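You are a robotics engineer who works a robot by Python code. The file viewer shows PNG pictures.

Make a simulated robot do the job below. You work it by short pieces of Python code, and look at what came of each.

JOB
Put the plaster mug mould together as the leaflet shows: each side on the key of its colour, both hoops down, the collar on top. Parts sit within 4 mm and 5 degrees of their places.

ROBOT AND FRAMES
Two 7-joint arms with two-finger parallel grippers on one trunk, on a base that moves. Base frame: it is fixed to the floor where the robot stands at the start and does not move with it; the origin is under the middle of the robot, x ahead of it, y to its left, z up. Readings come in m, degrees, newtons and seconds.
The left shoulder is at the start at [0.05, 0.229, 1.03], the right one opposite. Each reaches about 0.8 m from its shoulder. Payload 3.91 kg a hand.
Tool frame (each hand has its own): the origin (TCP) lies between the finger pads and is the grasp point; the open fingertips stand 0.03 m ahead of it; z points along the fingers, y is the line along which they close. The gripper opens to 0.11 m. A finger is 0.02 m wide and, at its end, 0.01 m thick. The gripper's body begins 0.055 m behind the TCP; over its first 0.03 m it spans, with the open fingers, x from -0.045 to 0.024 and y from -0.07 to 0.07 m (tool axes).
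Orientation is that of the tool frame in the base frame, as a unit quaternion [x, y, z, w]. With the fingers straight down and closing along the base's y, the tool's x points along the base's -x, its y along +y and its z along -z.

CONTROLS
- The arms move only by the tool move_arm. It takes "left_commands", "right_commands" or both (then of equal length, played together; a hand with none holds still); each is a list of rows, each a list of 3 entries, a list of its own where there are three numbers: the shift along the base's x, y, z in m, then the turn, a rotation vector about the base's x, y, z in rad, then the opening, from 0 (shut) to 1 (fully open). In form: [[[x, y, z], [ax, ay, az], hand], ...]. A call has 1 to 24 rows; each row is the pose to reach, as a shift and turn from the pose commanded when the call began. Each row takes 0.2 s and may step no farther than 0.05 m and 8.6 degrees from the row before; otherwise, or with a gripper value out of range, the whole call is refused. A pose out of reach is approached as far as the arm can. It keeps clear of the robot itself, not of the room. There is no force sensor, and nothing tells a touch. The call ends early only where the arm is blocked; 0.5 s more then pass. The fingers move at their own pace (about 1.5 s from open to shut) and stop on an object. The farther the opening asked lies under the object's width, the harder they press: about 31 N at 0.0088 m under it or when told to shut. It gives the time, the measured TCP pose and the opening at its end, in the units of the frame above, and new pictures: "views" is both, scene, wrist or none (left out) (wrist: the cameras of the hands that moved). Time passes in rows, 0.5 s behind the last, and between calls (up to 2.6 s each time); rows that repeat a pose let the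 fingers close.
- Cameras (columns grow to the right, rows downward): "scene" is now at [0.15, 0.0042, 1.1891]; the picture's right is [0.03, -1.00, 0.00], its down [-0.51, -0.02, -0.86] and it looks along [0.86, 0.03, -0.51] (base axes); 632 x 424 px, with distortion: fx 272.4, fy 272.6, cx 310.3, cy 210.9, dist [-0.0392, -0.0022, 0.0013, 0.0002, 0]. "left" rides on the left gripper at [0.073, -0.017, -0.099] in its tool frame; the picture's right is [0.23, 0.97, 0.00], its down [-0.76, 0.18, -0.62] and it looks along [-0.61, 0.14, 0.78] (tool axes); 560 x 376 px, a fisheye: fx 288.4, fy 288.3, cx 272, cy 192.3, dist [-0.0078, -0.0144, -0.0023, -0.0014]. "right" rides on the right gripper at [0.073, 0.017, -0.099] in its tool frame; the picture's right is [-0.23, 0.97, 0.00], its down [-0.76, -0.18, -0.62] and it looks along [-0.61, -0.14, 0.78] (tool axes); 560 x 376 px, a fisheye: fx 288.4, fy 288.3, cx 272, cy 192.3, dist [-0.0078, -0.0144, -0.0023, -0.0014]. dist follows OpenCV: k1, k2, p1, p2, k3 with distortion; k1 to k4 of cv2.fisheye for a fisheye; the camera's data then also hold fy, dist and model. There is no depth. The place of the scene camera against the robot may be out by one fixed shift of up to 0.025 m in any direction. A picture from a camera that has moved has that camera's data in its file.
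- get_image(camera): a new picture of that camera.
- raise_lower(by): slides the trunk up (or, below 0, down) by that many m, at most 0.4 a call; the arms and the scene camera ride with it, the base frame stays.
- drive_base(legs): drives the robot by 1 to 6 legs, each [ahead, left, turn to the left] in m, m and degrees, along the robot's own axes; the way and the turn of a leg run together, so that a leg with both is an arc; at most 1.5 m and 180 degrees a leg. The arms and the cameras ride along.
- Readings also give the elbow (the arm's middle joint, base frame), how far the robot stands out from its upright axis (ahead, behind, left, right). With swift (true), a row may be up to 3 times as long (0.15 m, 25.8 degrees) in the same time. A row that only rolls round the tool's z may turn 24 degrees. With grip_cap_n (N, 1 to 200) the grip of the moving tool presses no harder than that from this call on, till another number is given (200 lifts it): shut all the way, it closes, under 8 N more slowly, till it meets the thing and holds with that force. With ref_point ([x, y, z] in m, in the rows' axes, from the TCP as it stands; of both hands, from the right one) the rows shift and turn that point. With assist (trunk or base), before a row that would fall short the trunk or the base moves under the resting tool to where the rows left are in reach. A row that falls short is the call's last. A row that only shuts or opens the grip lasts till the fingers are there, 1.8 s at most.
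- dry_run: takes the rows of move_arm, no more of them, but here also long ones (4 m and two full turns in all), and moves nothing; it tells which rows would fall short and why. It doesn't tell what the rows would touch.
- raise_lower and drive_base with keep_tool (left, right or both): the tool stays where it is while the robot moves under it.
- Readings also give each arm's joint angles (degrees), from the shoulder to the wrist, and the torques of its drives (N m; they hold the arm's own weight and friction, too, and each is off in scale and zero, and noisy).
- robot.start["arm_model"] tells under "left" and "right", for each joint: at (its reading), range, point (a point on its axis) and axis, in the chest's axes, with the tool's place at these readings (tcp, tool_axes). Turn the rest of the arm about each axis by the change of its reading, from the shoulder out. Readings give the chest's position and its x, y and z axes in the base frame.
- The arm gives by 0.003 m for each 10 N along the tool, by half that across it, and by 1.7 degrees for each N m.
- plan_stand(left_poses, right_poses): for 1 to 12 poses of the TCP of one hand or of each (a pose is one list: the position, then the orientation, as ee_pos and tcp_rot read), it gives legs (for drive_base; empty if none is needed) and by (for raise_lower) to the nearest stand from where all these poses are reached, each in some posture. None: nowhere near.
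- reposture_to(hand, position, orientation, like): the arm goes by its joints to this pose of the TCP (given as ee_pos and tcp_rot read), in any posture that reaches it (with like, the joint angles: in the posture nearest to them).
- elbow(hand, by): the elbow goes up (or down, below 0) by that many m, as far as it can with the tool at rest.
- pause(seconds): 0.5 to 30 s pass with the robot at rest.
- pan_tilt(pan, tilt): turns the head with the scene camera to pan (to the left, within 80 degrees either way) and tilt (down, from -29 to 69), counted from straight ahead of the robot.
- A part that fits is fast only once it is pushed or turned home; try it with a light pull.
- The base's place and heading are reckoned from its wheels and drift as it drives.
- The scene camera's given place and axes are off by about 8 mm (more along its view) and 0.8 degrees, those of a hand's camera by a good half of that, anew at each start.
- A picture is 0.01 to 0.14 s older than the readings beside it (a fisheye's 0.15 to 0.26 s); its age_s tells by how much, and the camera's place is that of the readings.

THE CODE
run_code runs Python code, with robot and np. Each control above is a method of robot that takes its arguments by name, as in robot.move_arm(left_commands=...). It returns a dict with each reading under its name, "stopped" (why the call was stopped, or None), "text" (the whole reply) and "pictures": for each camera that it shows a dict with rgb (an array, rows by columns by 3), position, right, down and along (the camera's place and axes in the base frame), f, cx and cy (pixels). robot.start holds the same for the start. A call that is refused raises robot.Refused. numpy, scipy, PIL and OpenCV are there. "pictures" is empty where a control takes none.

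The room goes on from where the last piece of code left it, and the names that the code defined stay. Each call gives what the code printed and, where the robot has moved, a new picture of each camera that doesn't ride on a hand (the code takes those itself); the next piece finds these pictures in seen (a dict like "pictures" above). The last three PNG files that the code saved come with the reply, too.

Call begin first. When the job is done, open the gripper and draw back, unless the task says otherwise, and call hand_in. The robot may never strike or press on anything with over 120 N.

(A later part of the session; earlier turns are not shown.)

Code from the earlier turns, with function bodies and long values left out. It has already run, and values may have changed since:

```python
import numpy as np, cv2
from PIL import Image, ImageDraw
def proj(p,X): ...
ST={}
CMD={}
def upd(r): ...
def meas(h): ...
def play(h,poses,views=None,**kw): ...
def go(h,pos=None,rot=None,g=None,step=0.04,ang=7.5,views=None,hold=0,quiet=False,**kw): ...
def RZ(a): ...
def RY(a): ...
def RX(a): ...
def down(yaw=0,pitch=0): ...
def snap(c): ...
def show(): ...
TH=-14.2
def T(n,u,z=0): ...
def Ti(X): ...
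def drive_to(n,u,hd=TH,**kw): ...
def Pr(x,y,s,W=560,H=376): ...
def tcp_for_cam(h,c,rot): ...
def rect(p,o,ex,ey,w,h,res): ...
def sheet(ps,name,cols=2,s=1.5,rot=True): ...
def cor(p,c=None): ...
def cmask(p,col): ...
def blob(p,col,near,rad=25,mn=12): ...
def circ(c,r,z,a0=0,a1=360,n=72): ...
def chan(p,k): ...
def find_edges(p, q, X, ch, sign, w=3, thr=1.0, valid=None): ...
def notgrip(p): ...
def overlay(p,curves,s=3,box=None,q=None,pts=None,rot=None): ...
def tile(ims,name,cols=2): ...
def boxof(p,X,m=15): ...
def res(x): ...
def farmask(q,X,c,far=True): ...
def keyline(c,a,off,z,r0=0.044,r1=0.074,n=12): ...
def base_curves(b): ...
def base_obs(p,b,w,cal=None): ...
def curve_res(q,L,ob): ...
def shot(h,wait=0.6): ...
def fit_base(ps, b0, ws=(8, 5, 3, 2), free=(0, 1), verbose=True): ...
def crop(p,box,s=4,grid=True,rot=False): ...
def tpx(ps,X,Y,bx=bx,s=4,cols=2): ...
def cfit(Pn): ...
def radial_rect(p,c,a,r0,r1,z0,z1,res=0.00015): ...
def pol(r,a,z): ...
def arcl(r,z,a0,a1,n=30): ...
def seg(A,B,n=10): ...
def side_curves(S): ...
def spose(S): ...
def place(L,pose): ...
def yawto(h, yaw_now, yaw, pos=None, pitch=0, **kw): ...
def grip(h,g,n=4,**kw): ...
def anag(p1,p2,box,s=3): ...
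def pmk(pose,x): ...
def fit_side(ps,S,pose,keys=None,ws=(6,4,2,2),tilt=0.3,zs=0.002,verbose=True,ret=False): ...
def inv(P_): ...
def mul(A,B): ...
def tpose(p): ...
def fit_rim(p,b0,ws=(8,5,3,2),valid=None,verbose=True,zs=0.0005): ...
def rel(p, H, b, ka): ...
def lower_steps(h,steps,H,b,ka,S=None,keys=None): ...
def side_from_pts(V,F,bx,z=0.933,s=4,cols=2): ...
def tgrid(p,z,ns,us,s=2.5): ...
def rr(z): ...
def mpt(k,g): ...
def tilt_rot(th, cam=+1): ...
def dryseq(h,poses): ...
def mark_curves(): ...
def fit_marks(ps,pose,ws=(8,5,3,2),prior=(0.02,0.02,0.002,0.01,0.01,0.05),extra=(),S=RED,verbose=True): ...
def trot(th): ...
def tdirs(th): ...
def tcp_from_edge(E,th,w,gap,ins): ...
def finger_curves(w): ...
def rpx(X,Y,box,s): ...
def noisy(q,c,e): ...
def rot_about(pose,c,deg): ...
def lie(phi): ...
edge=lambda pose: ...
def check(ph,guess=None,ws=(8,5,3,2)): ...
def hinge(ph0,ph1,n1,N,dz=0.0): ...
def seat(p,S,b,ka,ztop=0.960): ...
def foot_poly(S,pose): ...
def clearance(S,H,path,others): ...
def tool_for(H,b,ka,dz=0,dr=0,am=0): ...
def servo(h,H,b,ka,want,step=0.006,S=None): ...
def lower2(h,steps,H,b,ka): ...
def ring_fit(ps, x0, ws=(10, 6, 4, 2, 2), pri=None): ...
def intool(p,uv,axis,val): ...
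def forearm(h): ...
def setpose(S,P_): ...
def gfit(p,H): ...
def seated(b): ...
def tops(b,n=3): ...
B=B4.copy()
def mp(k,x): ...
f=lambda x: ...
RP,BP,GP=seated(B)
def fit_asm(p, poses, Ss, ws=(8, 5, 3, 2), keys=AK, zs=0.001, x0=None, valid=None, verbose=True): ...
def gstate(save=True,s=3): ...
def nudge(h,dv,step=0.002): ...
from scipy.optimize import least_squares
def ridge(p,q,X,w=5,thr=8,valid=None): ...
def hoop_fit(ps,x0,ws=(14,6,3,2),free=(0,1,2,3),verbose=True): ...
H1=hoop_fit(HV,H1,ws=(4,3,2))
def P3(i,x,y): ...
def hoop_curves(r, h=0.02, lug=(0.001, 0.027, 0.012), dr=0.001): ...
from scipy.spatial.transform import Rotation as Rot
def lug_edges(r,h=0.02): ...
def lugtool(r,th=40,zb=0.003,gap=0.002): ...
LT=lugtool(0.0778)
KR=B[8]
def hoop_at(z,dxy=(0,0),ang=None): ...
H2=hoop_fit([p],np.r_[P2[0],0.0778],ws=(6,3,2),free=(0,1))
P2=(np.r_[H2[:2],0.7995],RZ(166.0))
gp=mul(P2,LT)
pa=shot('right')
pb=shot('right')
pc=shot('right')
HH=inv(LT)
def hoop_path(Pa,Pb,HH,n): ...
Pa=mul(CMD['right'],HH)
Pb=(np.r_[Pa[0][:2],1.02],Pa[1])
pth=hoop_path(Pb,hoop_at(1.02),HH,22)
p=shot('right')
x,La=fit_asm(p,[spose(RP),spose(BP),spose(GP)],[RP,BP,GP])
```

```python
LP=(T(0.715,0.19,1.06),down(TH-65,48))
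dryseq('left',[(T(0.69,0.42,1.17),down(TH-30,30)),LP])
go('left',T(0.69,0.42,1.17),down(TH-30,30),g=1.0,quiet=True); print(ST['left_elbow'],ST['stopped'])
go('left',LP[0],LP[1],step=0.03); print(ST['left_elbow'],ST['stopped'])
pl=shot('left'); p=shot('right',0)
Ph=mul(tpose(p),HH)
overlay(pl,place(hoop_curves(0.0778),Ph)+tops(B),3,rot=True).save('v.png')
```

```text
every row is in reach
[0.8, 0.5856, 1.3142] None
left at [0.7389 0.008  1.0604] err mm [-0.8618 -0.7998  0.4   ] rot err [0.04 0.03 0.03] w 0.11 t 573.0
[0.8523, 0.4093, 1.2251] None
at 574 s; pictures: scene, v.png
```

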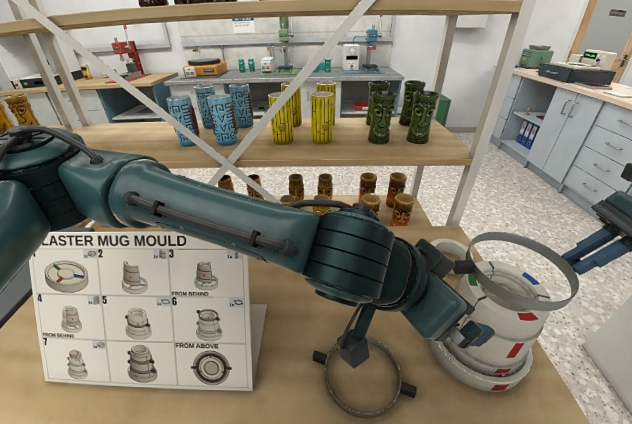

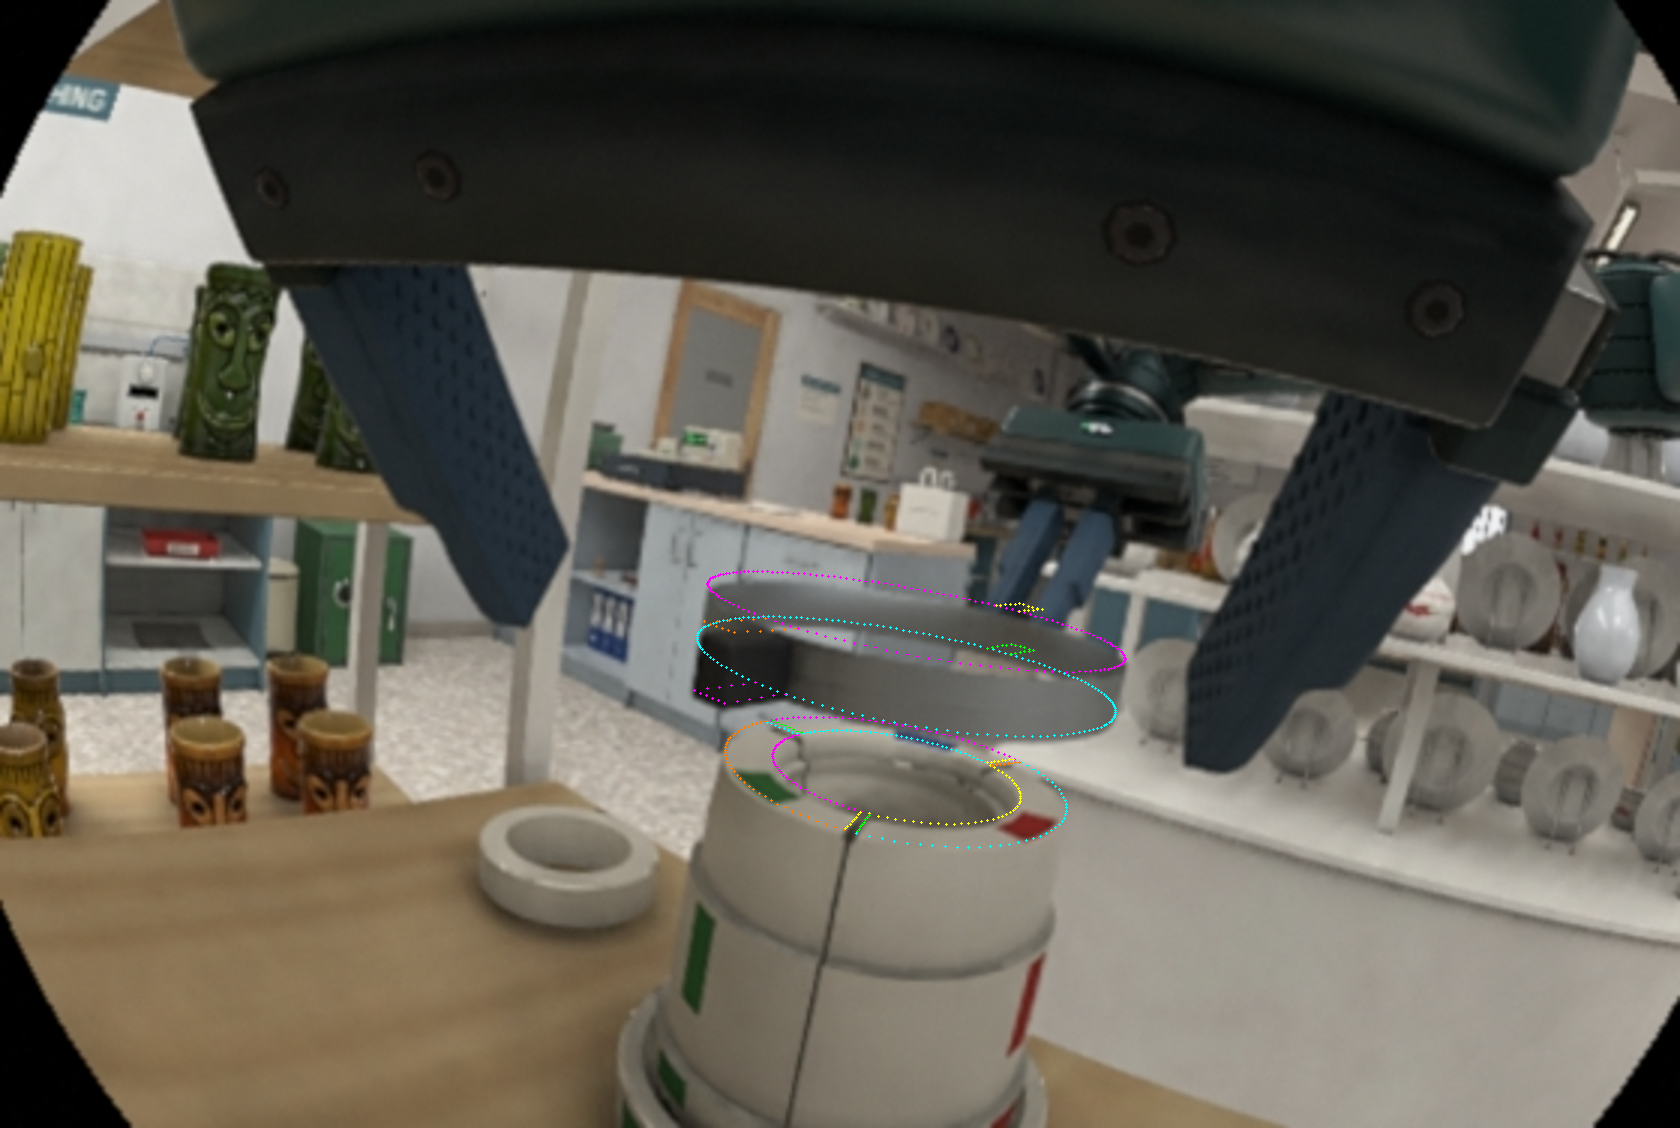

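```python
def hoop_inhand(p,HH,r,free=(0,1),ws=(5,3,2)):
    q=cor(p); ng=notgrip(p); x=np.zeros(6); free=list(free); C=circ([0,0],r,0,n=200)
    mkP=lambda x: mul(HH,(x[:3],Rot.from_rotvec(x[3:])))
    mk=lambda x: place([C],mul(tpose(p),mkP(x)))[0]
    for w in ws:
        ix,uv,nr=ridge(p,q,mk(x),w,6,ng)
        def f(y):
            xx=x.copy(); xx[free]=y; return ((proj(q,mk(xx)[ix])-uv)*nr).sum(1)
        s=least_squares(f,x[free],loss='cauchy',f_scale=0.6,x_scale=1e-3); x[free]=s.x
    print('inhand',(x[:3]*1e3).round(1),np.degrees(x[3:]).round(2),len(ix),np.median(abs(s.fun)).round(2)); return mkP(x)
HHf=hoop_inhand(p,HH,0.0778); hoop_inhand(p,HH,0.0778,free=(0,1,2)); hoop_inhand(pb,HH,0.0778)
def hoop_move(P,HH,h='right',step=0.008):
    t=mul(P,inv(HH)); go(h,t[0],t[1],step=step,quiet=True)
    if ST['stopped']: print('STOP',ST['stopped'])
hoop_move(hoop_at(0.985),HHf)
p=shot('right')
x,La=fit_asm(p,[spose(RP),spose(BP),spose(GP)],[RP,BP,GP])
Ph=mul(tpose(p),HHf); print('hoop-mould',((Ph[0]-np.r_[B[:2],0]-x[:3])*1e3).round(1),Ph[1].as_euler('xyz',degrees=True))
go('left',T(0.72,0.19,1.01),down(TH-65,38),step=0.03,quiet=True)
pl=shot('left')
tile([overlay(p,place(hoop_curves(0.0778),Ph)+La,2,(60,0,500,300),rot=False),overlay(pl,place(hoop_curves(0.0778),Ph)+tops(B),2,(60,0,500,300),rot=True)],'v.png')
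```

```text
inhand [0.2 1.  0. ] [0. 0. 0.] 64 0.42
inhand [-0.2  0.8 -2.2] [0. 0. 0.] 62 0.03
inhand [0.2 1.3 0. ] [0. 0. 0.] 66 0.25
asm [ 0.1  1.1 -1.8] -0.1 n 165 med 0.24
hoop-mould [  1.1   0.3 988. ] [  -0.1202    0.0369 -105.0875]
at 577 s; pictures: scene, v.png
```

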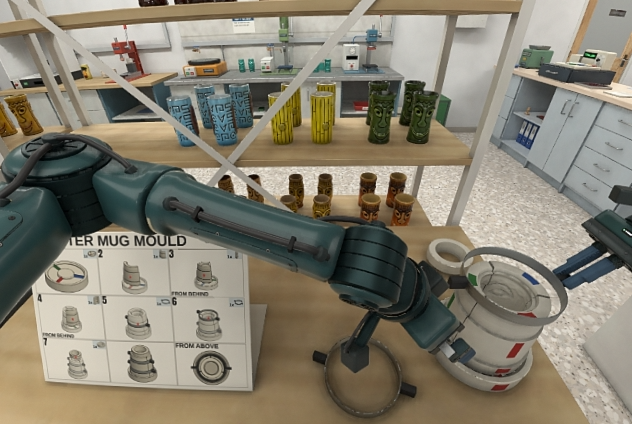

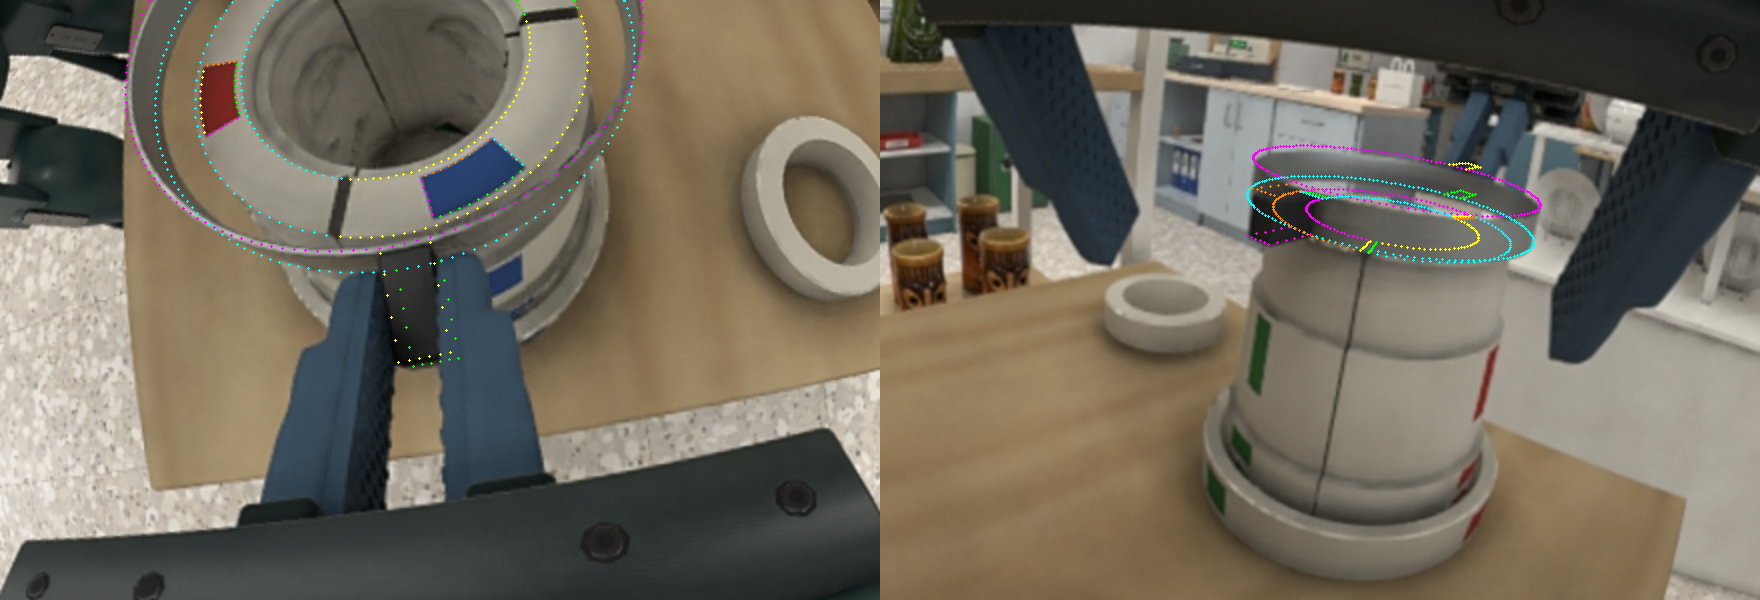

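```python
HHf=hoop_inhand(p,HH,0.0778,free=(0,1,2))
def hlook(HHf,r,asm=True,h='right'):
    p=shot(h); pl=shot('left',0); Ph=mul(tpose(p),HHf); La=[]
    if asm:
        x,La=fit_asm(p,[spose(RP),spose(BP),spose(GP)],[RP,BP,GP])
        print('hoop-mould',((Ph[0]-np.r_[B[:2],0]-x[:3])*1e3).round(1))
    print('hoop',((Ph[0]-np.r_[B[:2],0])*1e3).round(1),Ph[1].as_euler('xyz',degrees=True).round(2),'tq',ST['right_joint torques'])
    a=Image.fromarray(p['rgb']).crop((110,0,450,260)).resize((1020,780),Image.BICUBIC)
    b=Image.fromarray(pl['rgb']).rotate(180).crop((180,140,420,376)).resize((794,780),Image.BICUBIC)
    W=Image.new('RGB',(1820,780)); W.paste(a,(0,0)); W.paste(b,(1026,0)); W.save('v.png'); return p,pl
hoop_move(hoop_at(0.963),HHf,step=0.005); p,pl=hlook(HHf,0.0778)
hoop_move(hoop_at(0.942),HHf,step=0.005); p,pl=hlook(HHf,0.0778)
```

```text
inhand [-0.3  0.6 -2.8] [0. 0. 0.] 72 0.03
asm [-1.1 -0.3 -2.3] -0.15 n 161 med 0.33
hoop-mould [  1.2   1.  966.2]
hoop [  0.1   0.7 963.9] [  -0.06    0.01 -105.11] tq [8.53, -1.31, 8.84, -1.18, 0.81, 0.06, 0.09]
asm [-0.  -0.6 -1.8] -0.1 n 140 med 0.29
hoop-mould [  1.5   1.2 945.3]
hoop [  1.4   0.7 943.4] [  -0.08    0.04 -104.99] tq [8.52, -0.03, 8.67, -1.33, 0.84, 0.06, 0.13]
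at 581 s; pictures: scene, v.png
```

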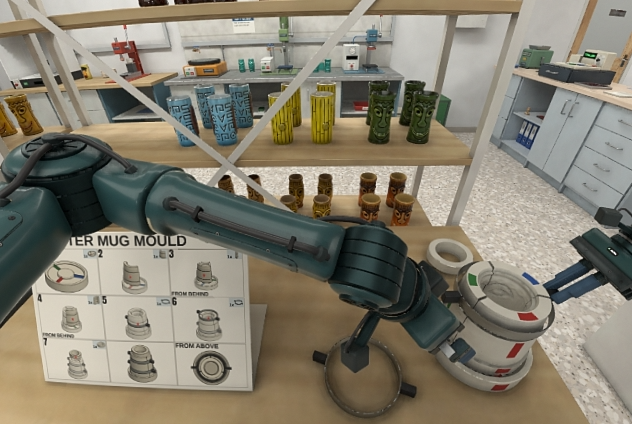

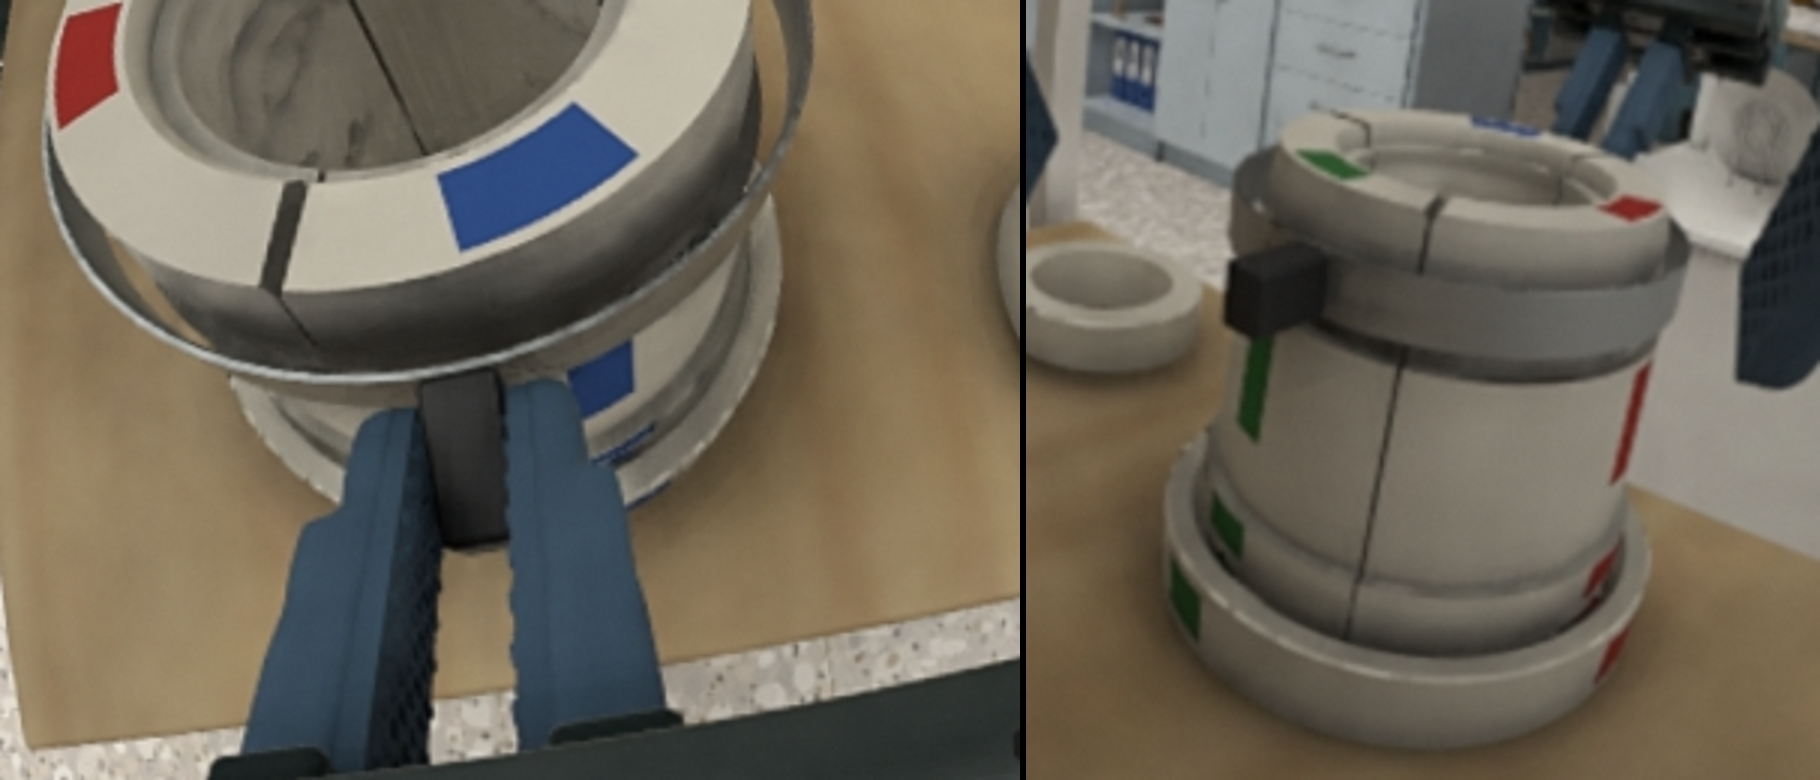

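```python
dxy=np.array([-0.0013,-0.001])
hoop_move(hoop_at(0.928,dxy),HHf,step=0.003); p,pl=hlook(HHf,0.0778)
hoop_move(hoop_at(0.905,dxy),HHf,step=0.004); p,pl=hlook(HHf,0.0778,asm=False)
hoop_inhand(p,HH,0.0778,free=(0,1,2));
```

```text
asm [ 0.7  0.5 -1.3] -0.27 n 126 med 0.26
hoop-mould [ -0.4  -0.2 931.3]
hoop [  0.3   0.3 929.9] [  -0.1     0.03 -105.13] tq [8.68, -0.79, 8.5, -1.07, 0.77, 0.15, 0.09]
hoop [  0.5  -0.1 906.9] [  -0.19    0.07 -105.13] tq [8.43, 1.06, 8.24, -1.26, 0.76, 0.07, 0.07]
inhand [-0.2  0.9 -2.3] [0. 0. 0.] 52 0.01
at 585 s; pictures: scene, v.png
```

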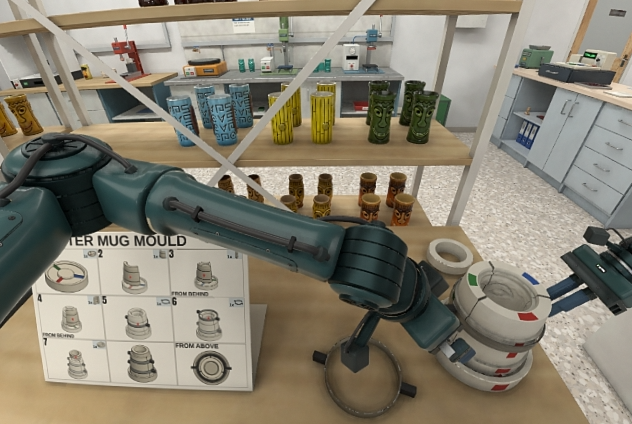

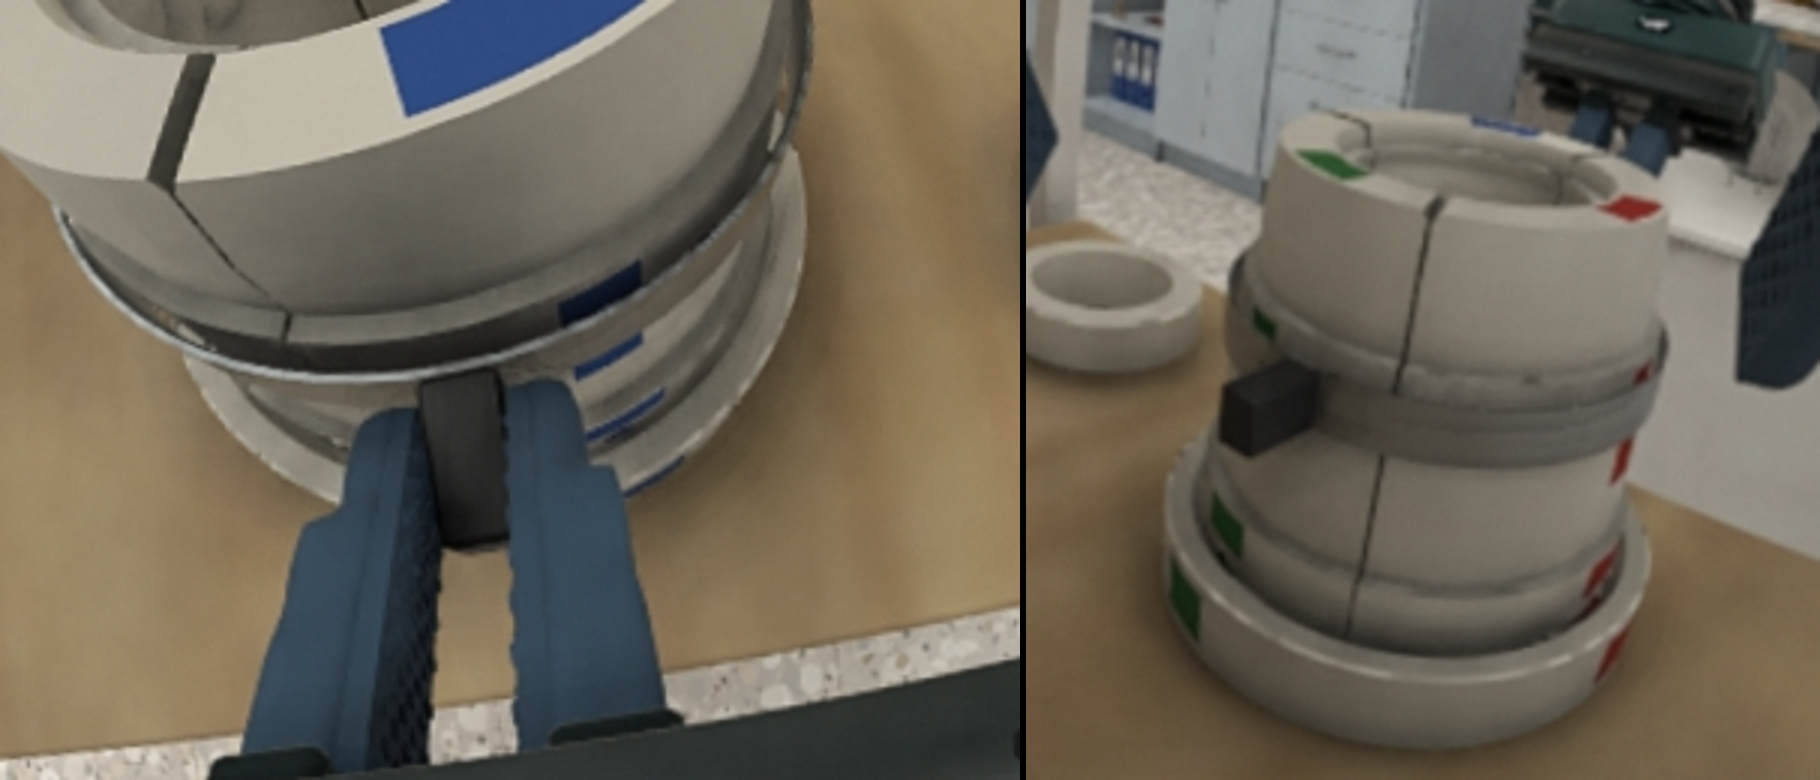

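```python
for z in (0.888,0.875,0.867):
    hoop_move(hoop_at(z,dxy),HHf,step=0.003); p,pl=hlook(HHf,0.0778,asm=False)
    if ST['right_joint torques'][0]<7.0: break
hoop_inhand(p,HH,0.0778,free=(0,1,2));
```

```text
hoop [ -0.6  -0.1 889.3] [  -0.12    0.04 -105.11] tq [8.63, 1.73, 8.26, -1.28, 0.76, 0.18, 0.08]
hoop [ -0.2  -0.4 876.4] [  -0.08    0.09 -105.11] tq [9.29, 1.49, 7.58, -1.22, 0.73, 0.21, 0.1]
hoop [  0.2  -0.3 868.2] [   0.03   -0.01 -105.1 ] tq [8.6, 1.73, 7.32, -1.36, 0.74, 0.22, 0.14]
inhand [ 0.3  1.3 -1. ] [0. 0. 0.] 41 0.24
at 591 s; pictures: scene, v.png
```

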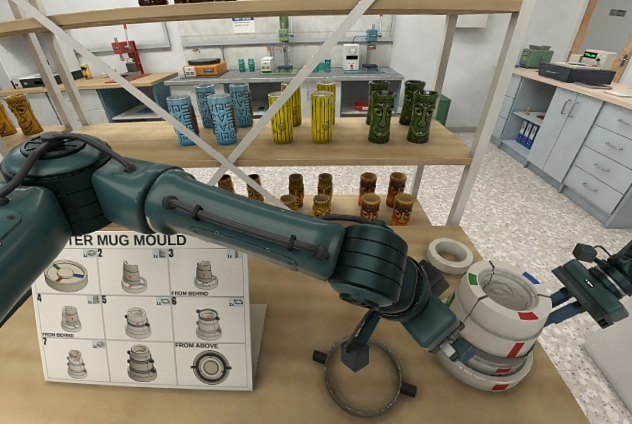

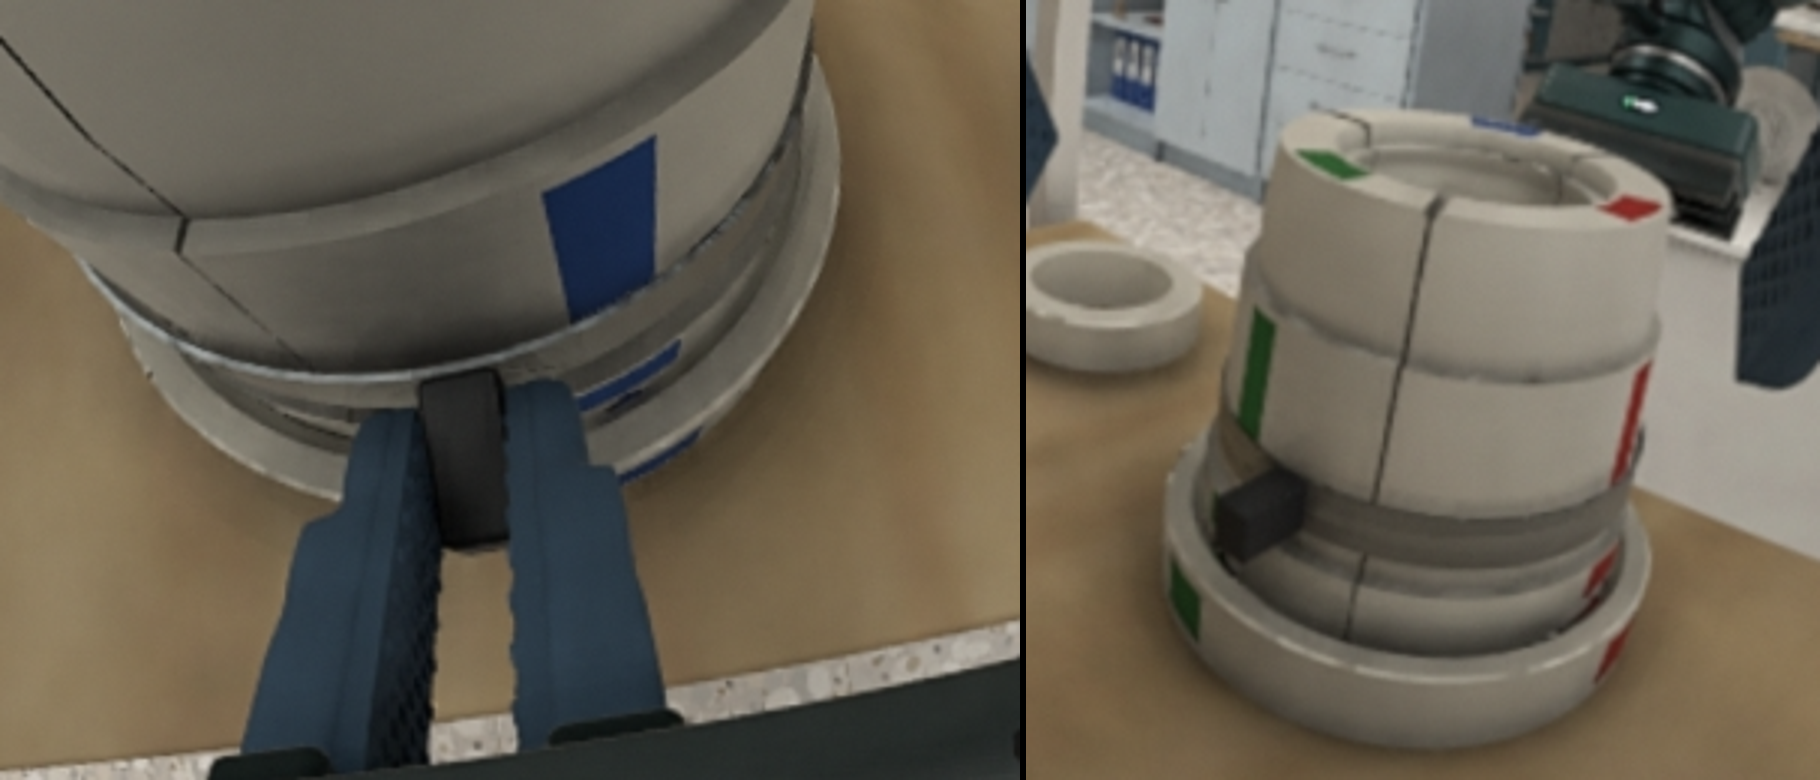

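```python
for z in (0.863,0.860,0.857,0.854,0.852):
    hoop_move(hoop_at(z,dxy),HHf,step=0.002); p,pl=hlook(HHf,0.0778,asm=False)
    tq=ST['right_joint torques']
    if tq[0]<7.3 or tq[4]<0.4: break
```

```text
hoop [ -0.2  -0.2 864.9] [  -0.1     0.06 -105.1 ] tq [9.22, 1.9, 7.58, -1.62, 0.78, 0.18, 0.09]
hoop [ -1.   -0.8 860.8] [  -0.09   -0.11 -105.05] tq [8.96, 1.75, 7.51, -1.46, 0.73, 0.25, 0.08]
hoop [  0.3   0.2 858.8] [   0.02    0.12 -105.07] tq [8.75, 2.38, 6.98, -1.34, 0.62, 0.16, 0.14]
hoop [ -0.2  -1.1 859.3] [   0.11    0.48 -105.05] tq [7.49, 1.39, 5.34, -1.39, 0.21, -0.11, 0.19]
at 596 s; pictures: scene, v.png
```

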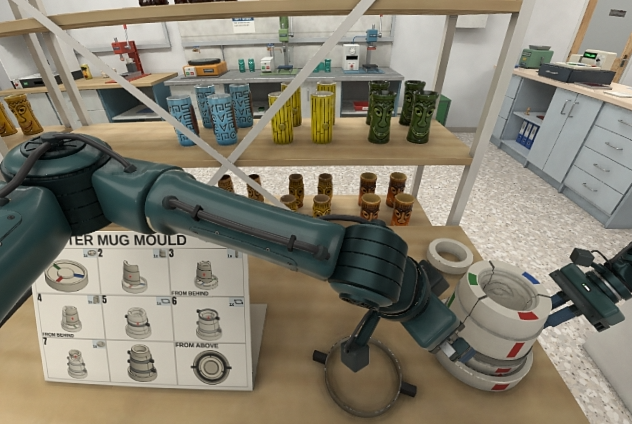

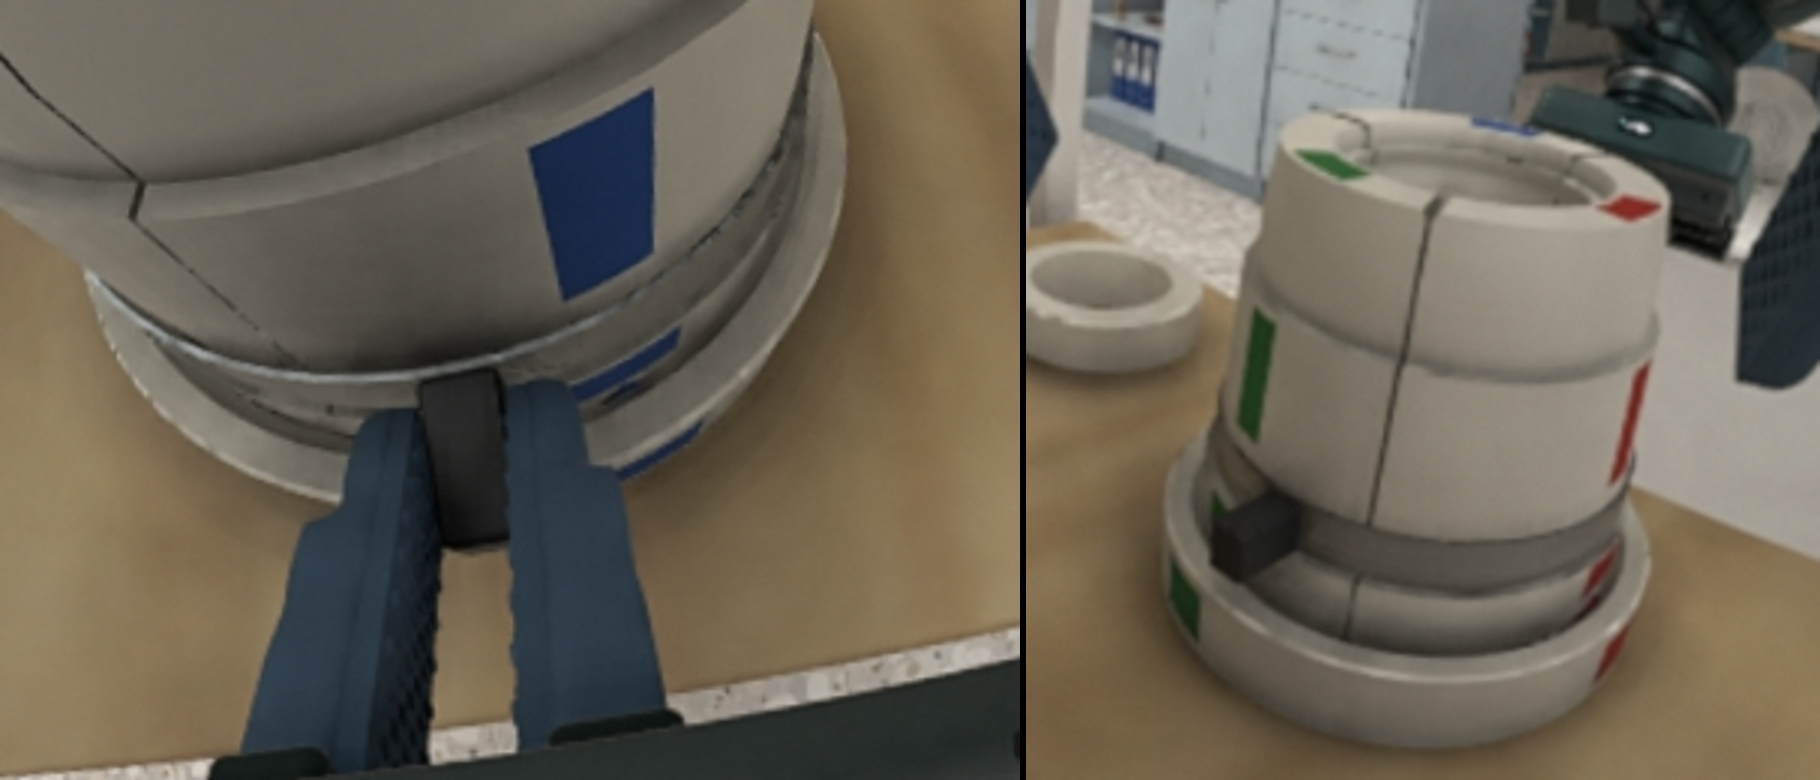

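```python
hoop_move(hoop_at(0.8565,dxy),HHf,step=0.003)
grip('right',0.022/0.11,3); grip('right',0.04/0.11,3)
pos,rot=CMD['right']
go('right',pos+rot.apply([0,0,-0.05]),rot,step=0.01,quiet=True)
p,pl=hlook(HHf,0.0778,asm=False)
W1=(np.r_[B[:2],0.858],RZ(KR+90))
tile([overlay(p,place(hoop_curves(0.0778),W1),3,(130,0,430,220),rot=False),overlay(pl,place(hoop_curves(0.0778),W1)+tops(B),4,(160,0,385,165),rot=True)],'v2.png')
```

```text
width 0.0225
width 0.0401
hoop [ -6.9 -31.1 895.5] [   0.14   -0.17 -105.45] tq [8.43, 1.13, 7.08, -1.43, 0.54, 0.16, 0.1]
at 601 s; pictures: scene, v.png, v2.png
```

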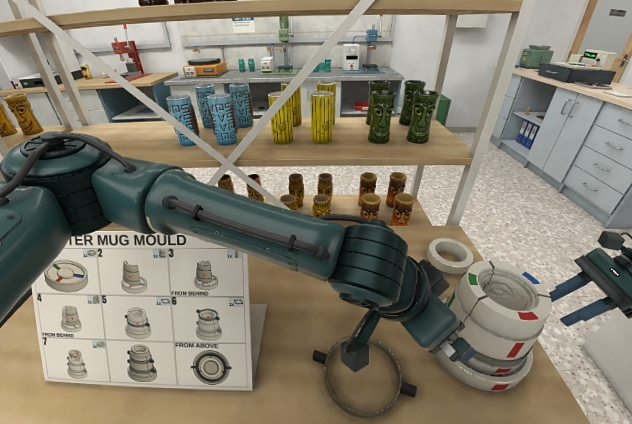

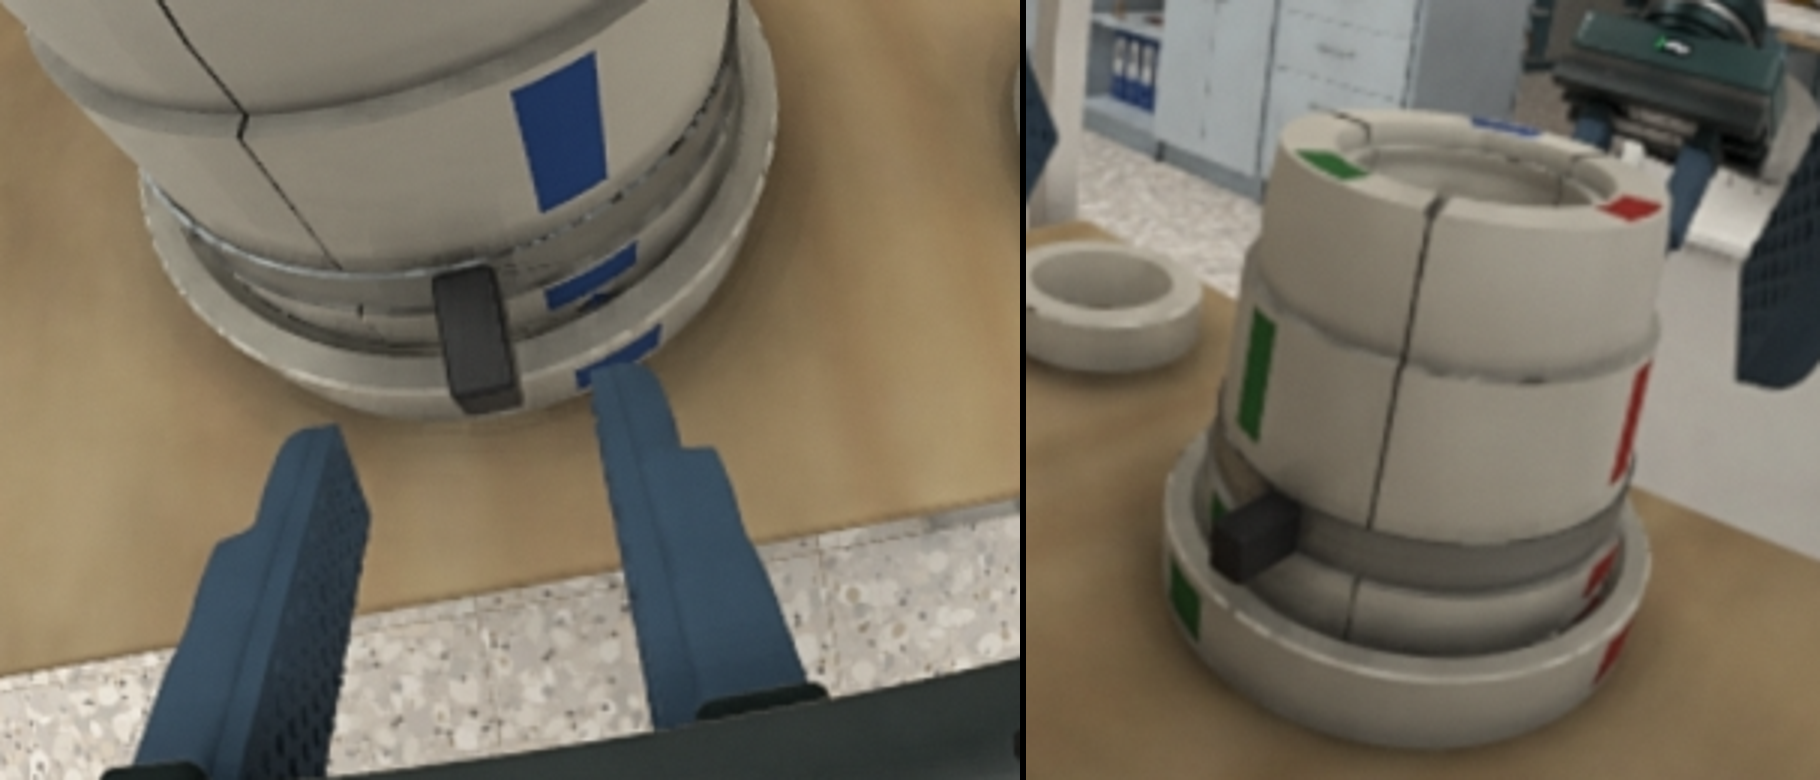

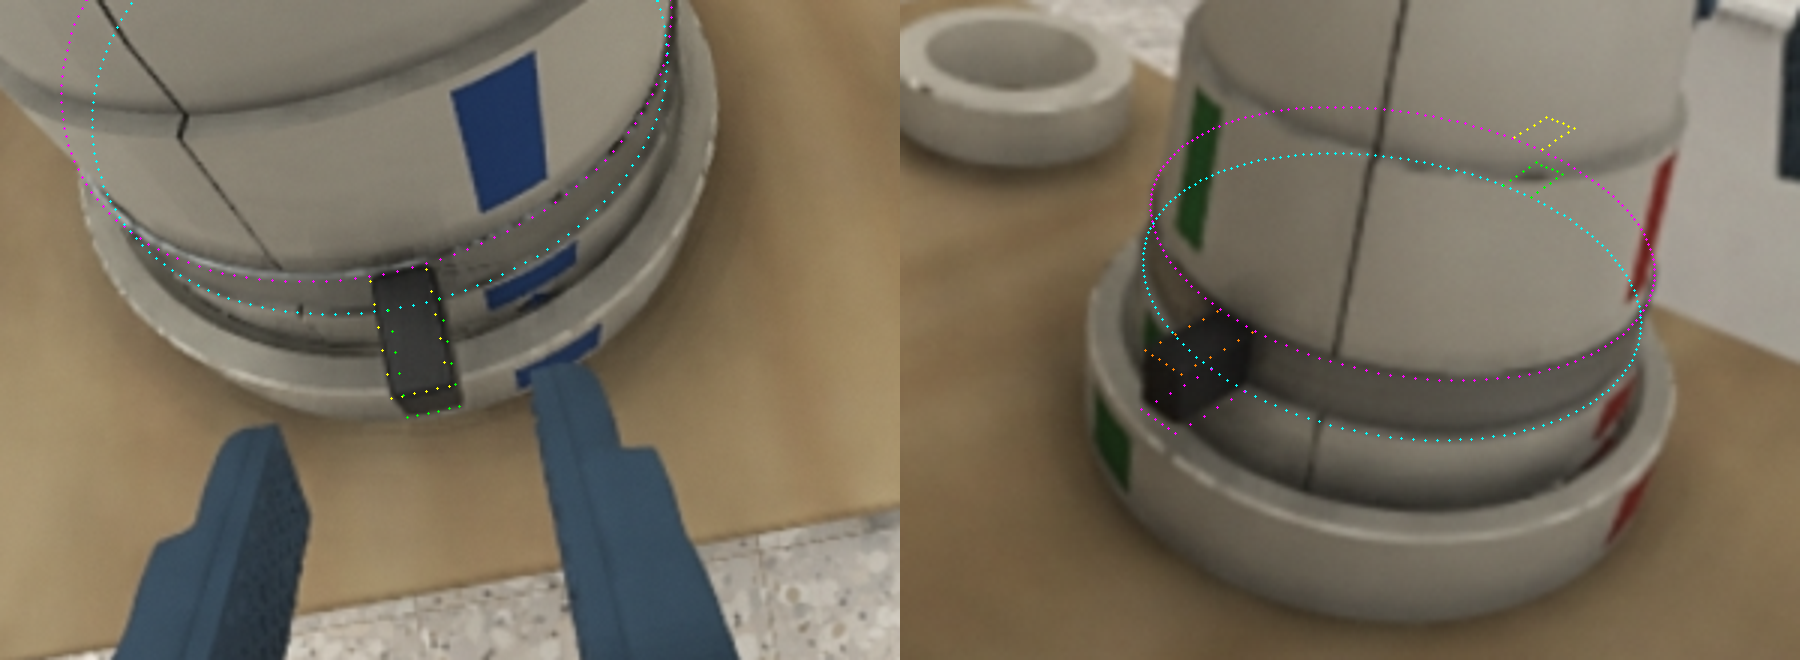

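```python
go('left',T(0.69,0.30,1.10),down(TH-50,38),quiet=True); go('left',T(0.68,0.50,1.17),down(TH-30,30),quiet=True); print(ST['left_elbow'],ST['stopped'])
pos,rot=CMD['right']
go('right',pos+[0,0,0.16],rot,step=0.03,quiet=True)
R1=0.0705
P1=(np.r_[H1[:2],0.7985],RZ(54.1+180)); LT1=lugtool(R1,th=0,zb=0.0035,gap=0.003); print(LT1[0])
gp=mul(P1,LT1); print(Ti(gp[0]))
dryseq('right',[(T(0.76,0.0,1.07),down(-110)),(gp[0]+[0,0,0.24],gp[1]),gp])
go('right',T(0.76,0.0,1.07),down(-110),quiet=True); print(ST['right_elbow'],ST['right_joint angles'])
go('right',gp[0]+[0,0,0.24],gp[1],g=0.035/0.11,quiet=True); print(ST['right_elbow'],ST['right_joint angles'])
go('right',gp[0]+[0,0,0.12],gp[1],step=0.03,quiet=True); print(ST['right_elbow'],ST['right_joint angles'])
p=shot('right')
H1b=hoop_fit([p],np.r_[P1[0],R1],ws=(6,3,2),free=(0,1))
overlay(p,place(hoop_curves(R1),(H1b[:3],P1[1])),3,rot=False).save('v.png')
```

```text
[0.7808, 0.6355, 1.2881] None
[0.0852 0.     0.0135]
[0.71   0.1775 0.812 ]
every row is in reach
[0.4579, -0.2962, 1.2483] [116.8, 72.9, -110.2, 113.8, -81.1, 92.1, -44.6]
[0.5761, -0.251, 1.2933] [117.2, 47.8, -110.7, 127.9, -75.6, 79.6, 6.9]
[0.6056, -0.2449, 1.2441] [103.9, 44.5, -121.6, 126.6, -94.8, 66.9, 11.7]
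hoop [0.7812 0.0665 0.7985 0.0705] [0.741  0.2561 0.    ] n [73] med 0.01
at 611 s; pictures: scene, v.png
```

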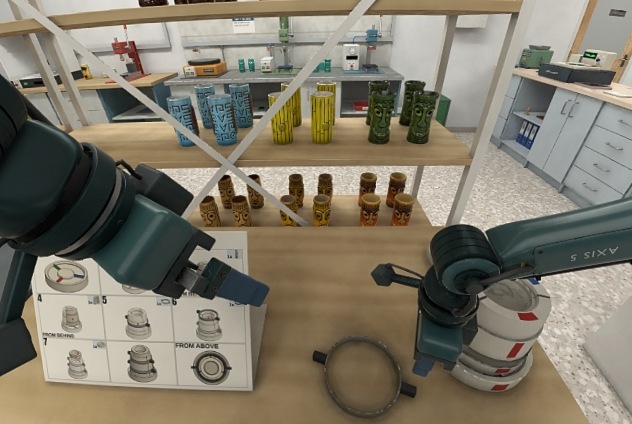

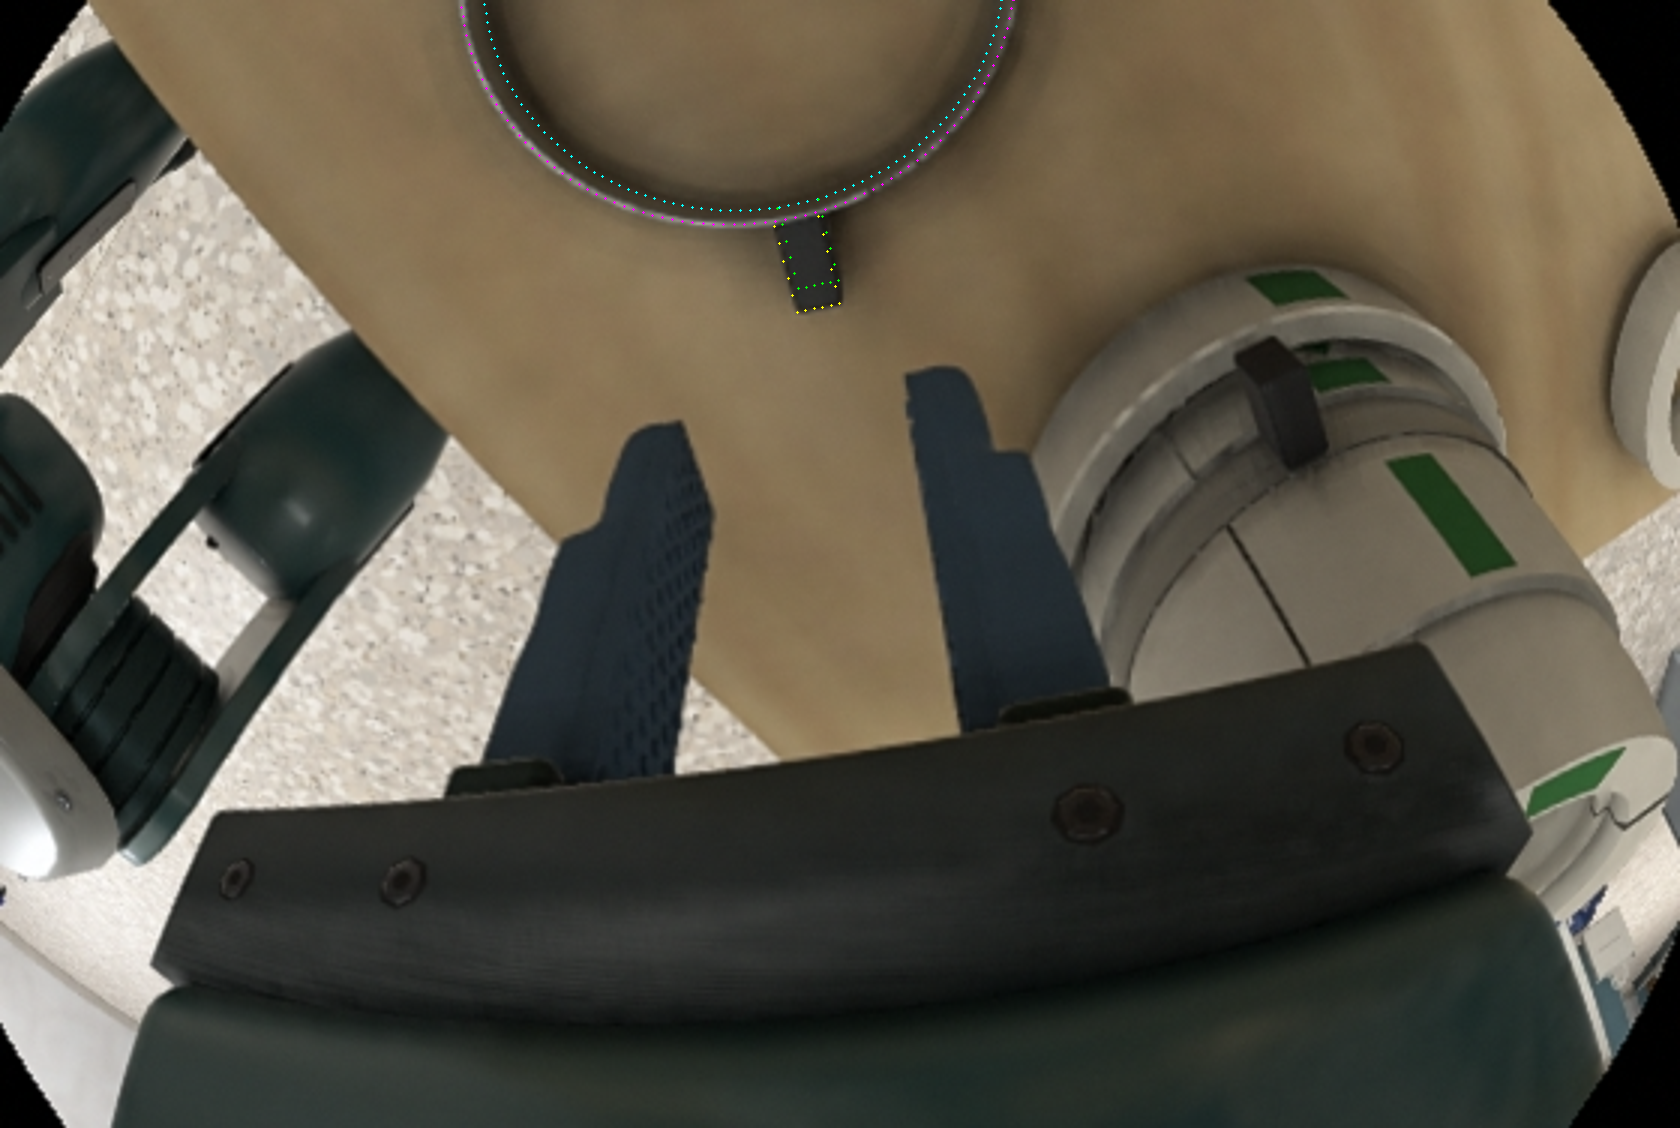

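```python
P1=(np.r_[H1b[:2],0.7985],RZ(54.3+180)); gp=mul(P1,LT1)
go('right',gp[0]+[0,0,0.04],gp[1],step=0.016,quiet=True); print(ST['right_elbow'],Ti(np.array(ST['right_elbow'])),ST['stopped'])
p=shot('right'); H1b=hoop_fit([p],np.r_[P1[0],R1],ws=(6,3,2),free=(0,1))
P1=(np.r_[H1b[:2],0.7985],RZ(54.3+180)); gp=mul(P1,LT1)
go('right',gp[0],gp[1],step=0.008,quiet=True); print(meas('right')[0],gp[0],ST['right_joint torques'],ST['right_elbow'])
pa=shot('right')
grip('right',0,5)
pb=shot('right'); print(ST['right_joint torques'])
go('right',gp[0]+[0,0,0.03],gp[1],step=0.007,quiet=True)
pc=shot('right'); print(ST['right_joint torques'],ST['right_grip_width'])
HN=inv(LT1)
HNf=hoop_inhand(pc,HN,R1,free=(0,1,2)); hoop_inhand(pb,HN,R1,free=(0,1,2))
tile([overlay(p,place(hoop_curves(R1),mul(tpose(p),HN)),2,(60,0,500,260),rot=False) for p in (pa,pb,pc)],'v.png')
```

```text
[0.6213, -0.2323, 1.202] [ 0.6593 -0.0728  1.202 ] None
hoop [0.7805 0.0664 0.7985 0.0705] [0.7403 0.2559 0.    ] n [72] med 0.24
[ 0.7332 -0.0023  0.8149] [ 0.7307 -0.0027  0.812 ] [9.42, 1.12, 6.48, 0.79, -0.11, -0.18, 0.14] [0.6256, -0.232, 1.1646]
width 0.0133
[9.39, 1.44, 6.86, 0.66, -0.12, -0.22, 0.0]
[9.82, 0.9, 7.27, 0.23, 0.04, -0.15, 0.07] 0.0133
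inhand [ 2.   0.  -1.7] [0. 0. 0.] 56 0.01
inhand [ 1.8  0.  -1.6] [0. 0. 0.] 85 0.01
at 620 s; pictures: scene, v.png
```

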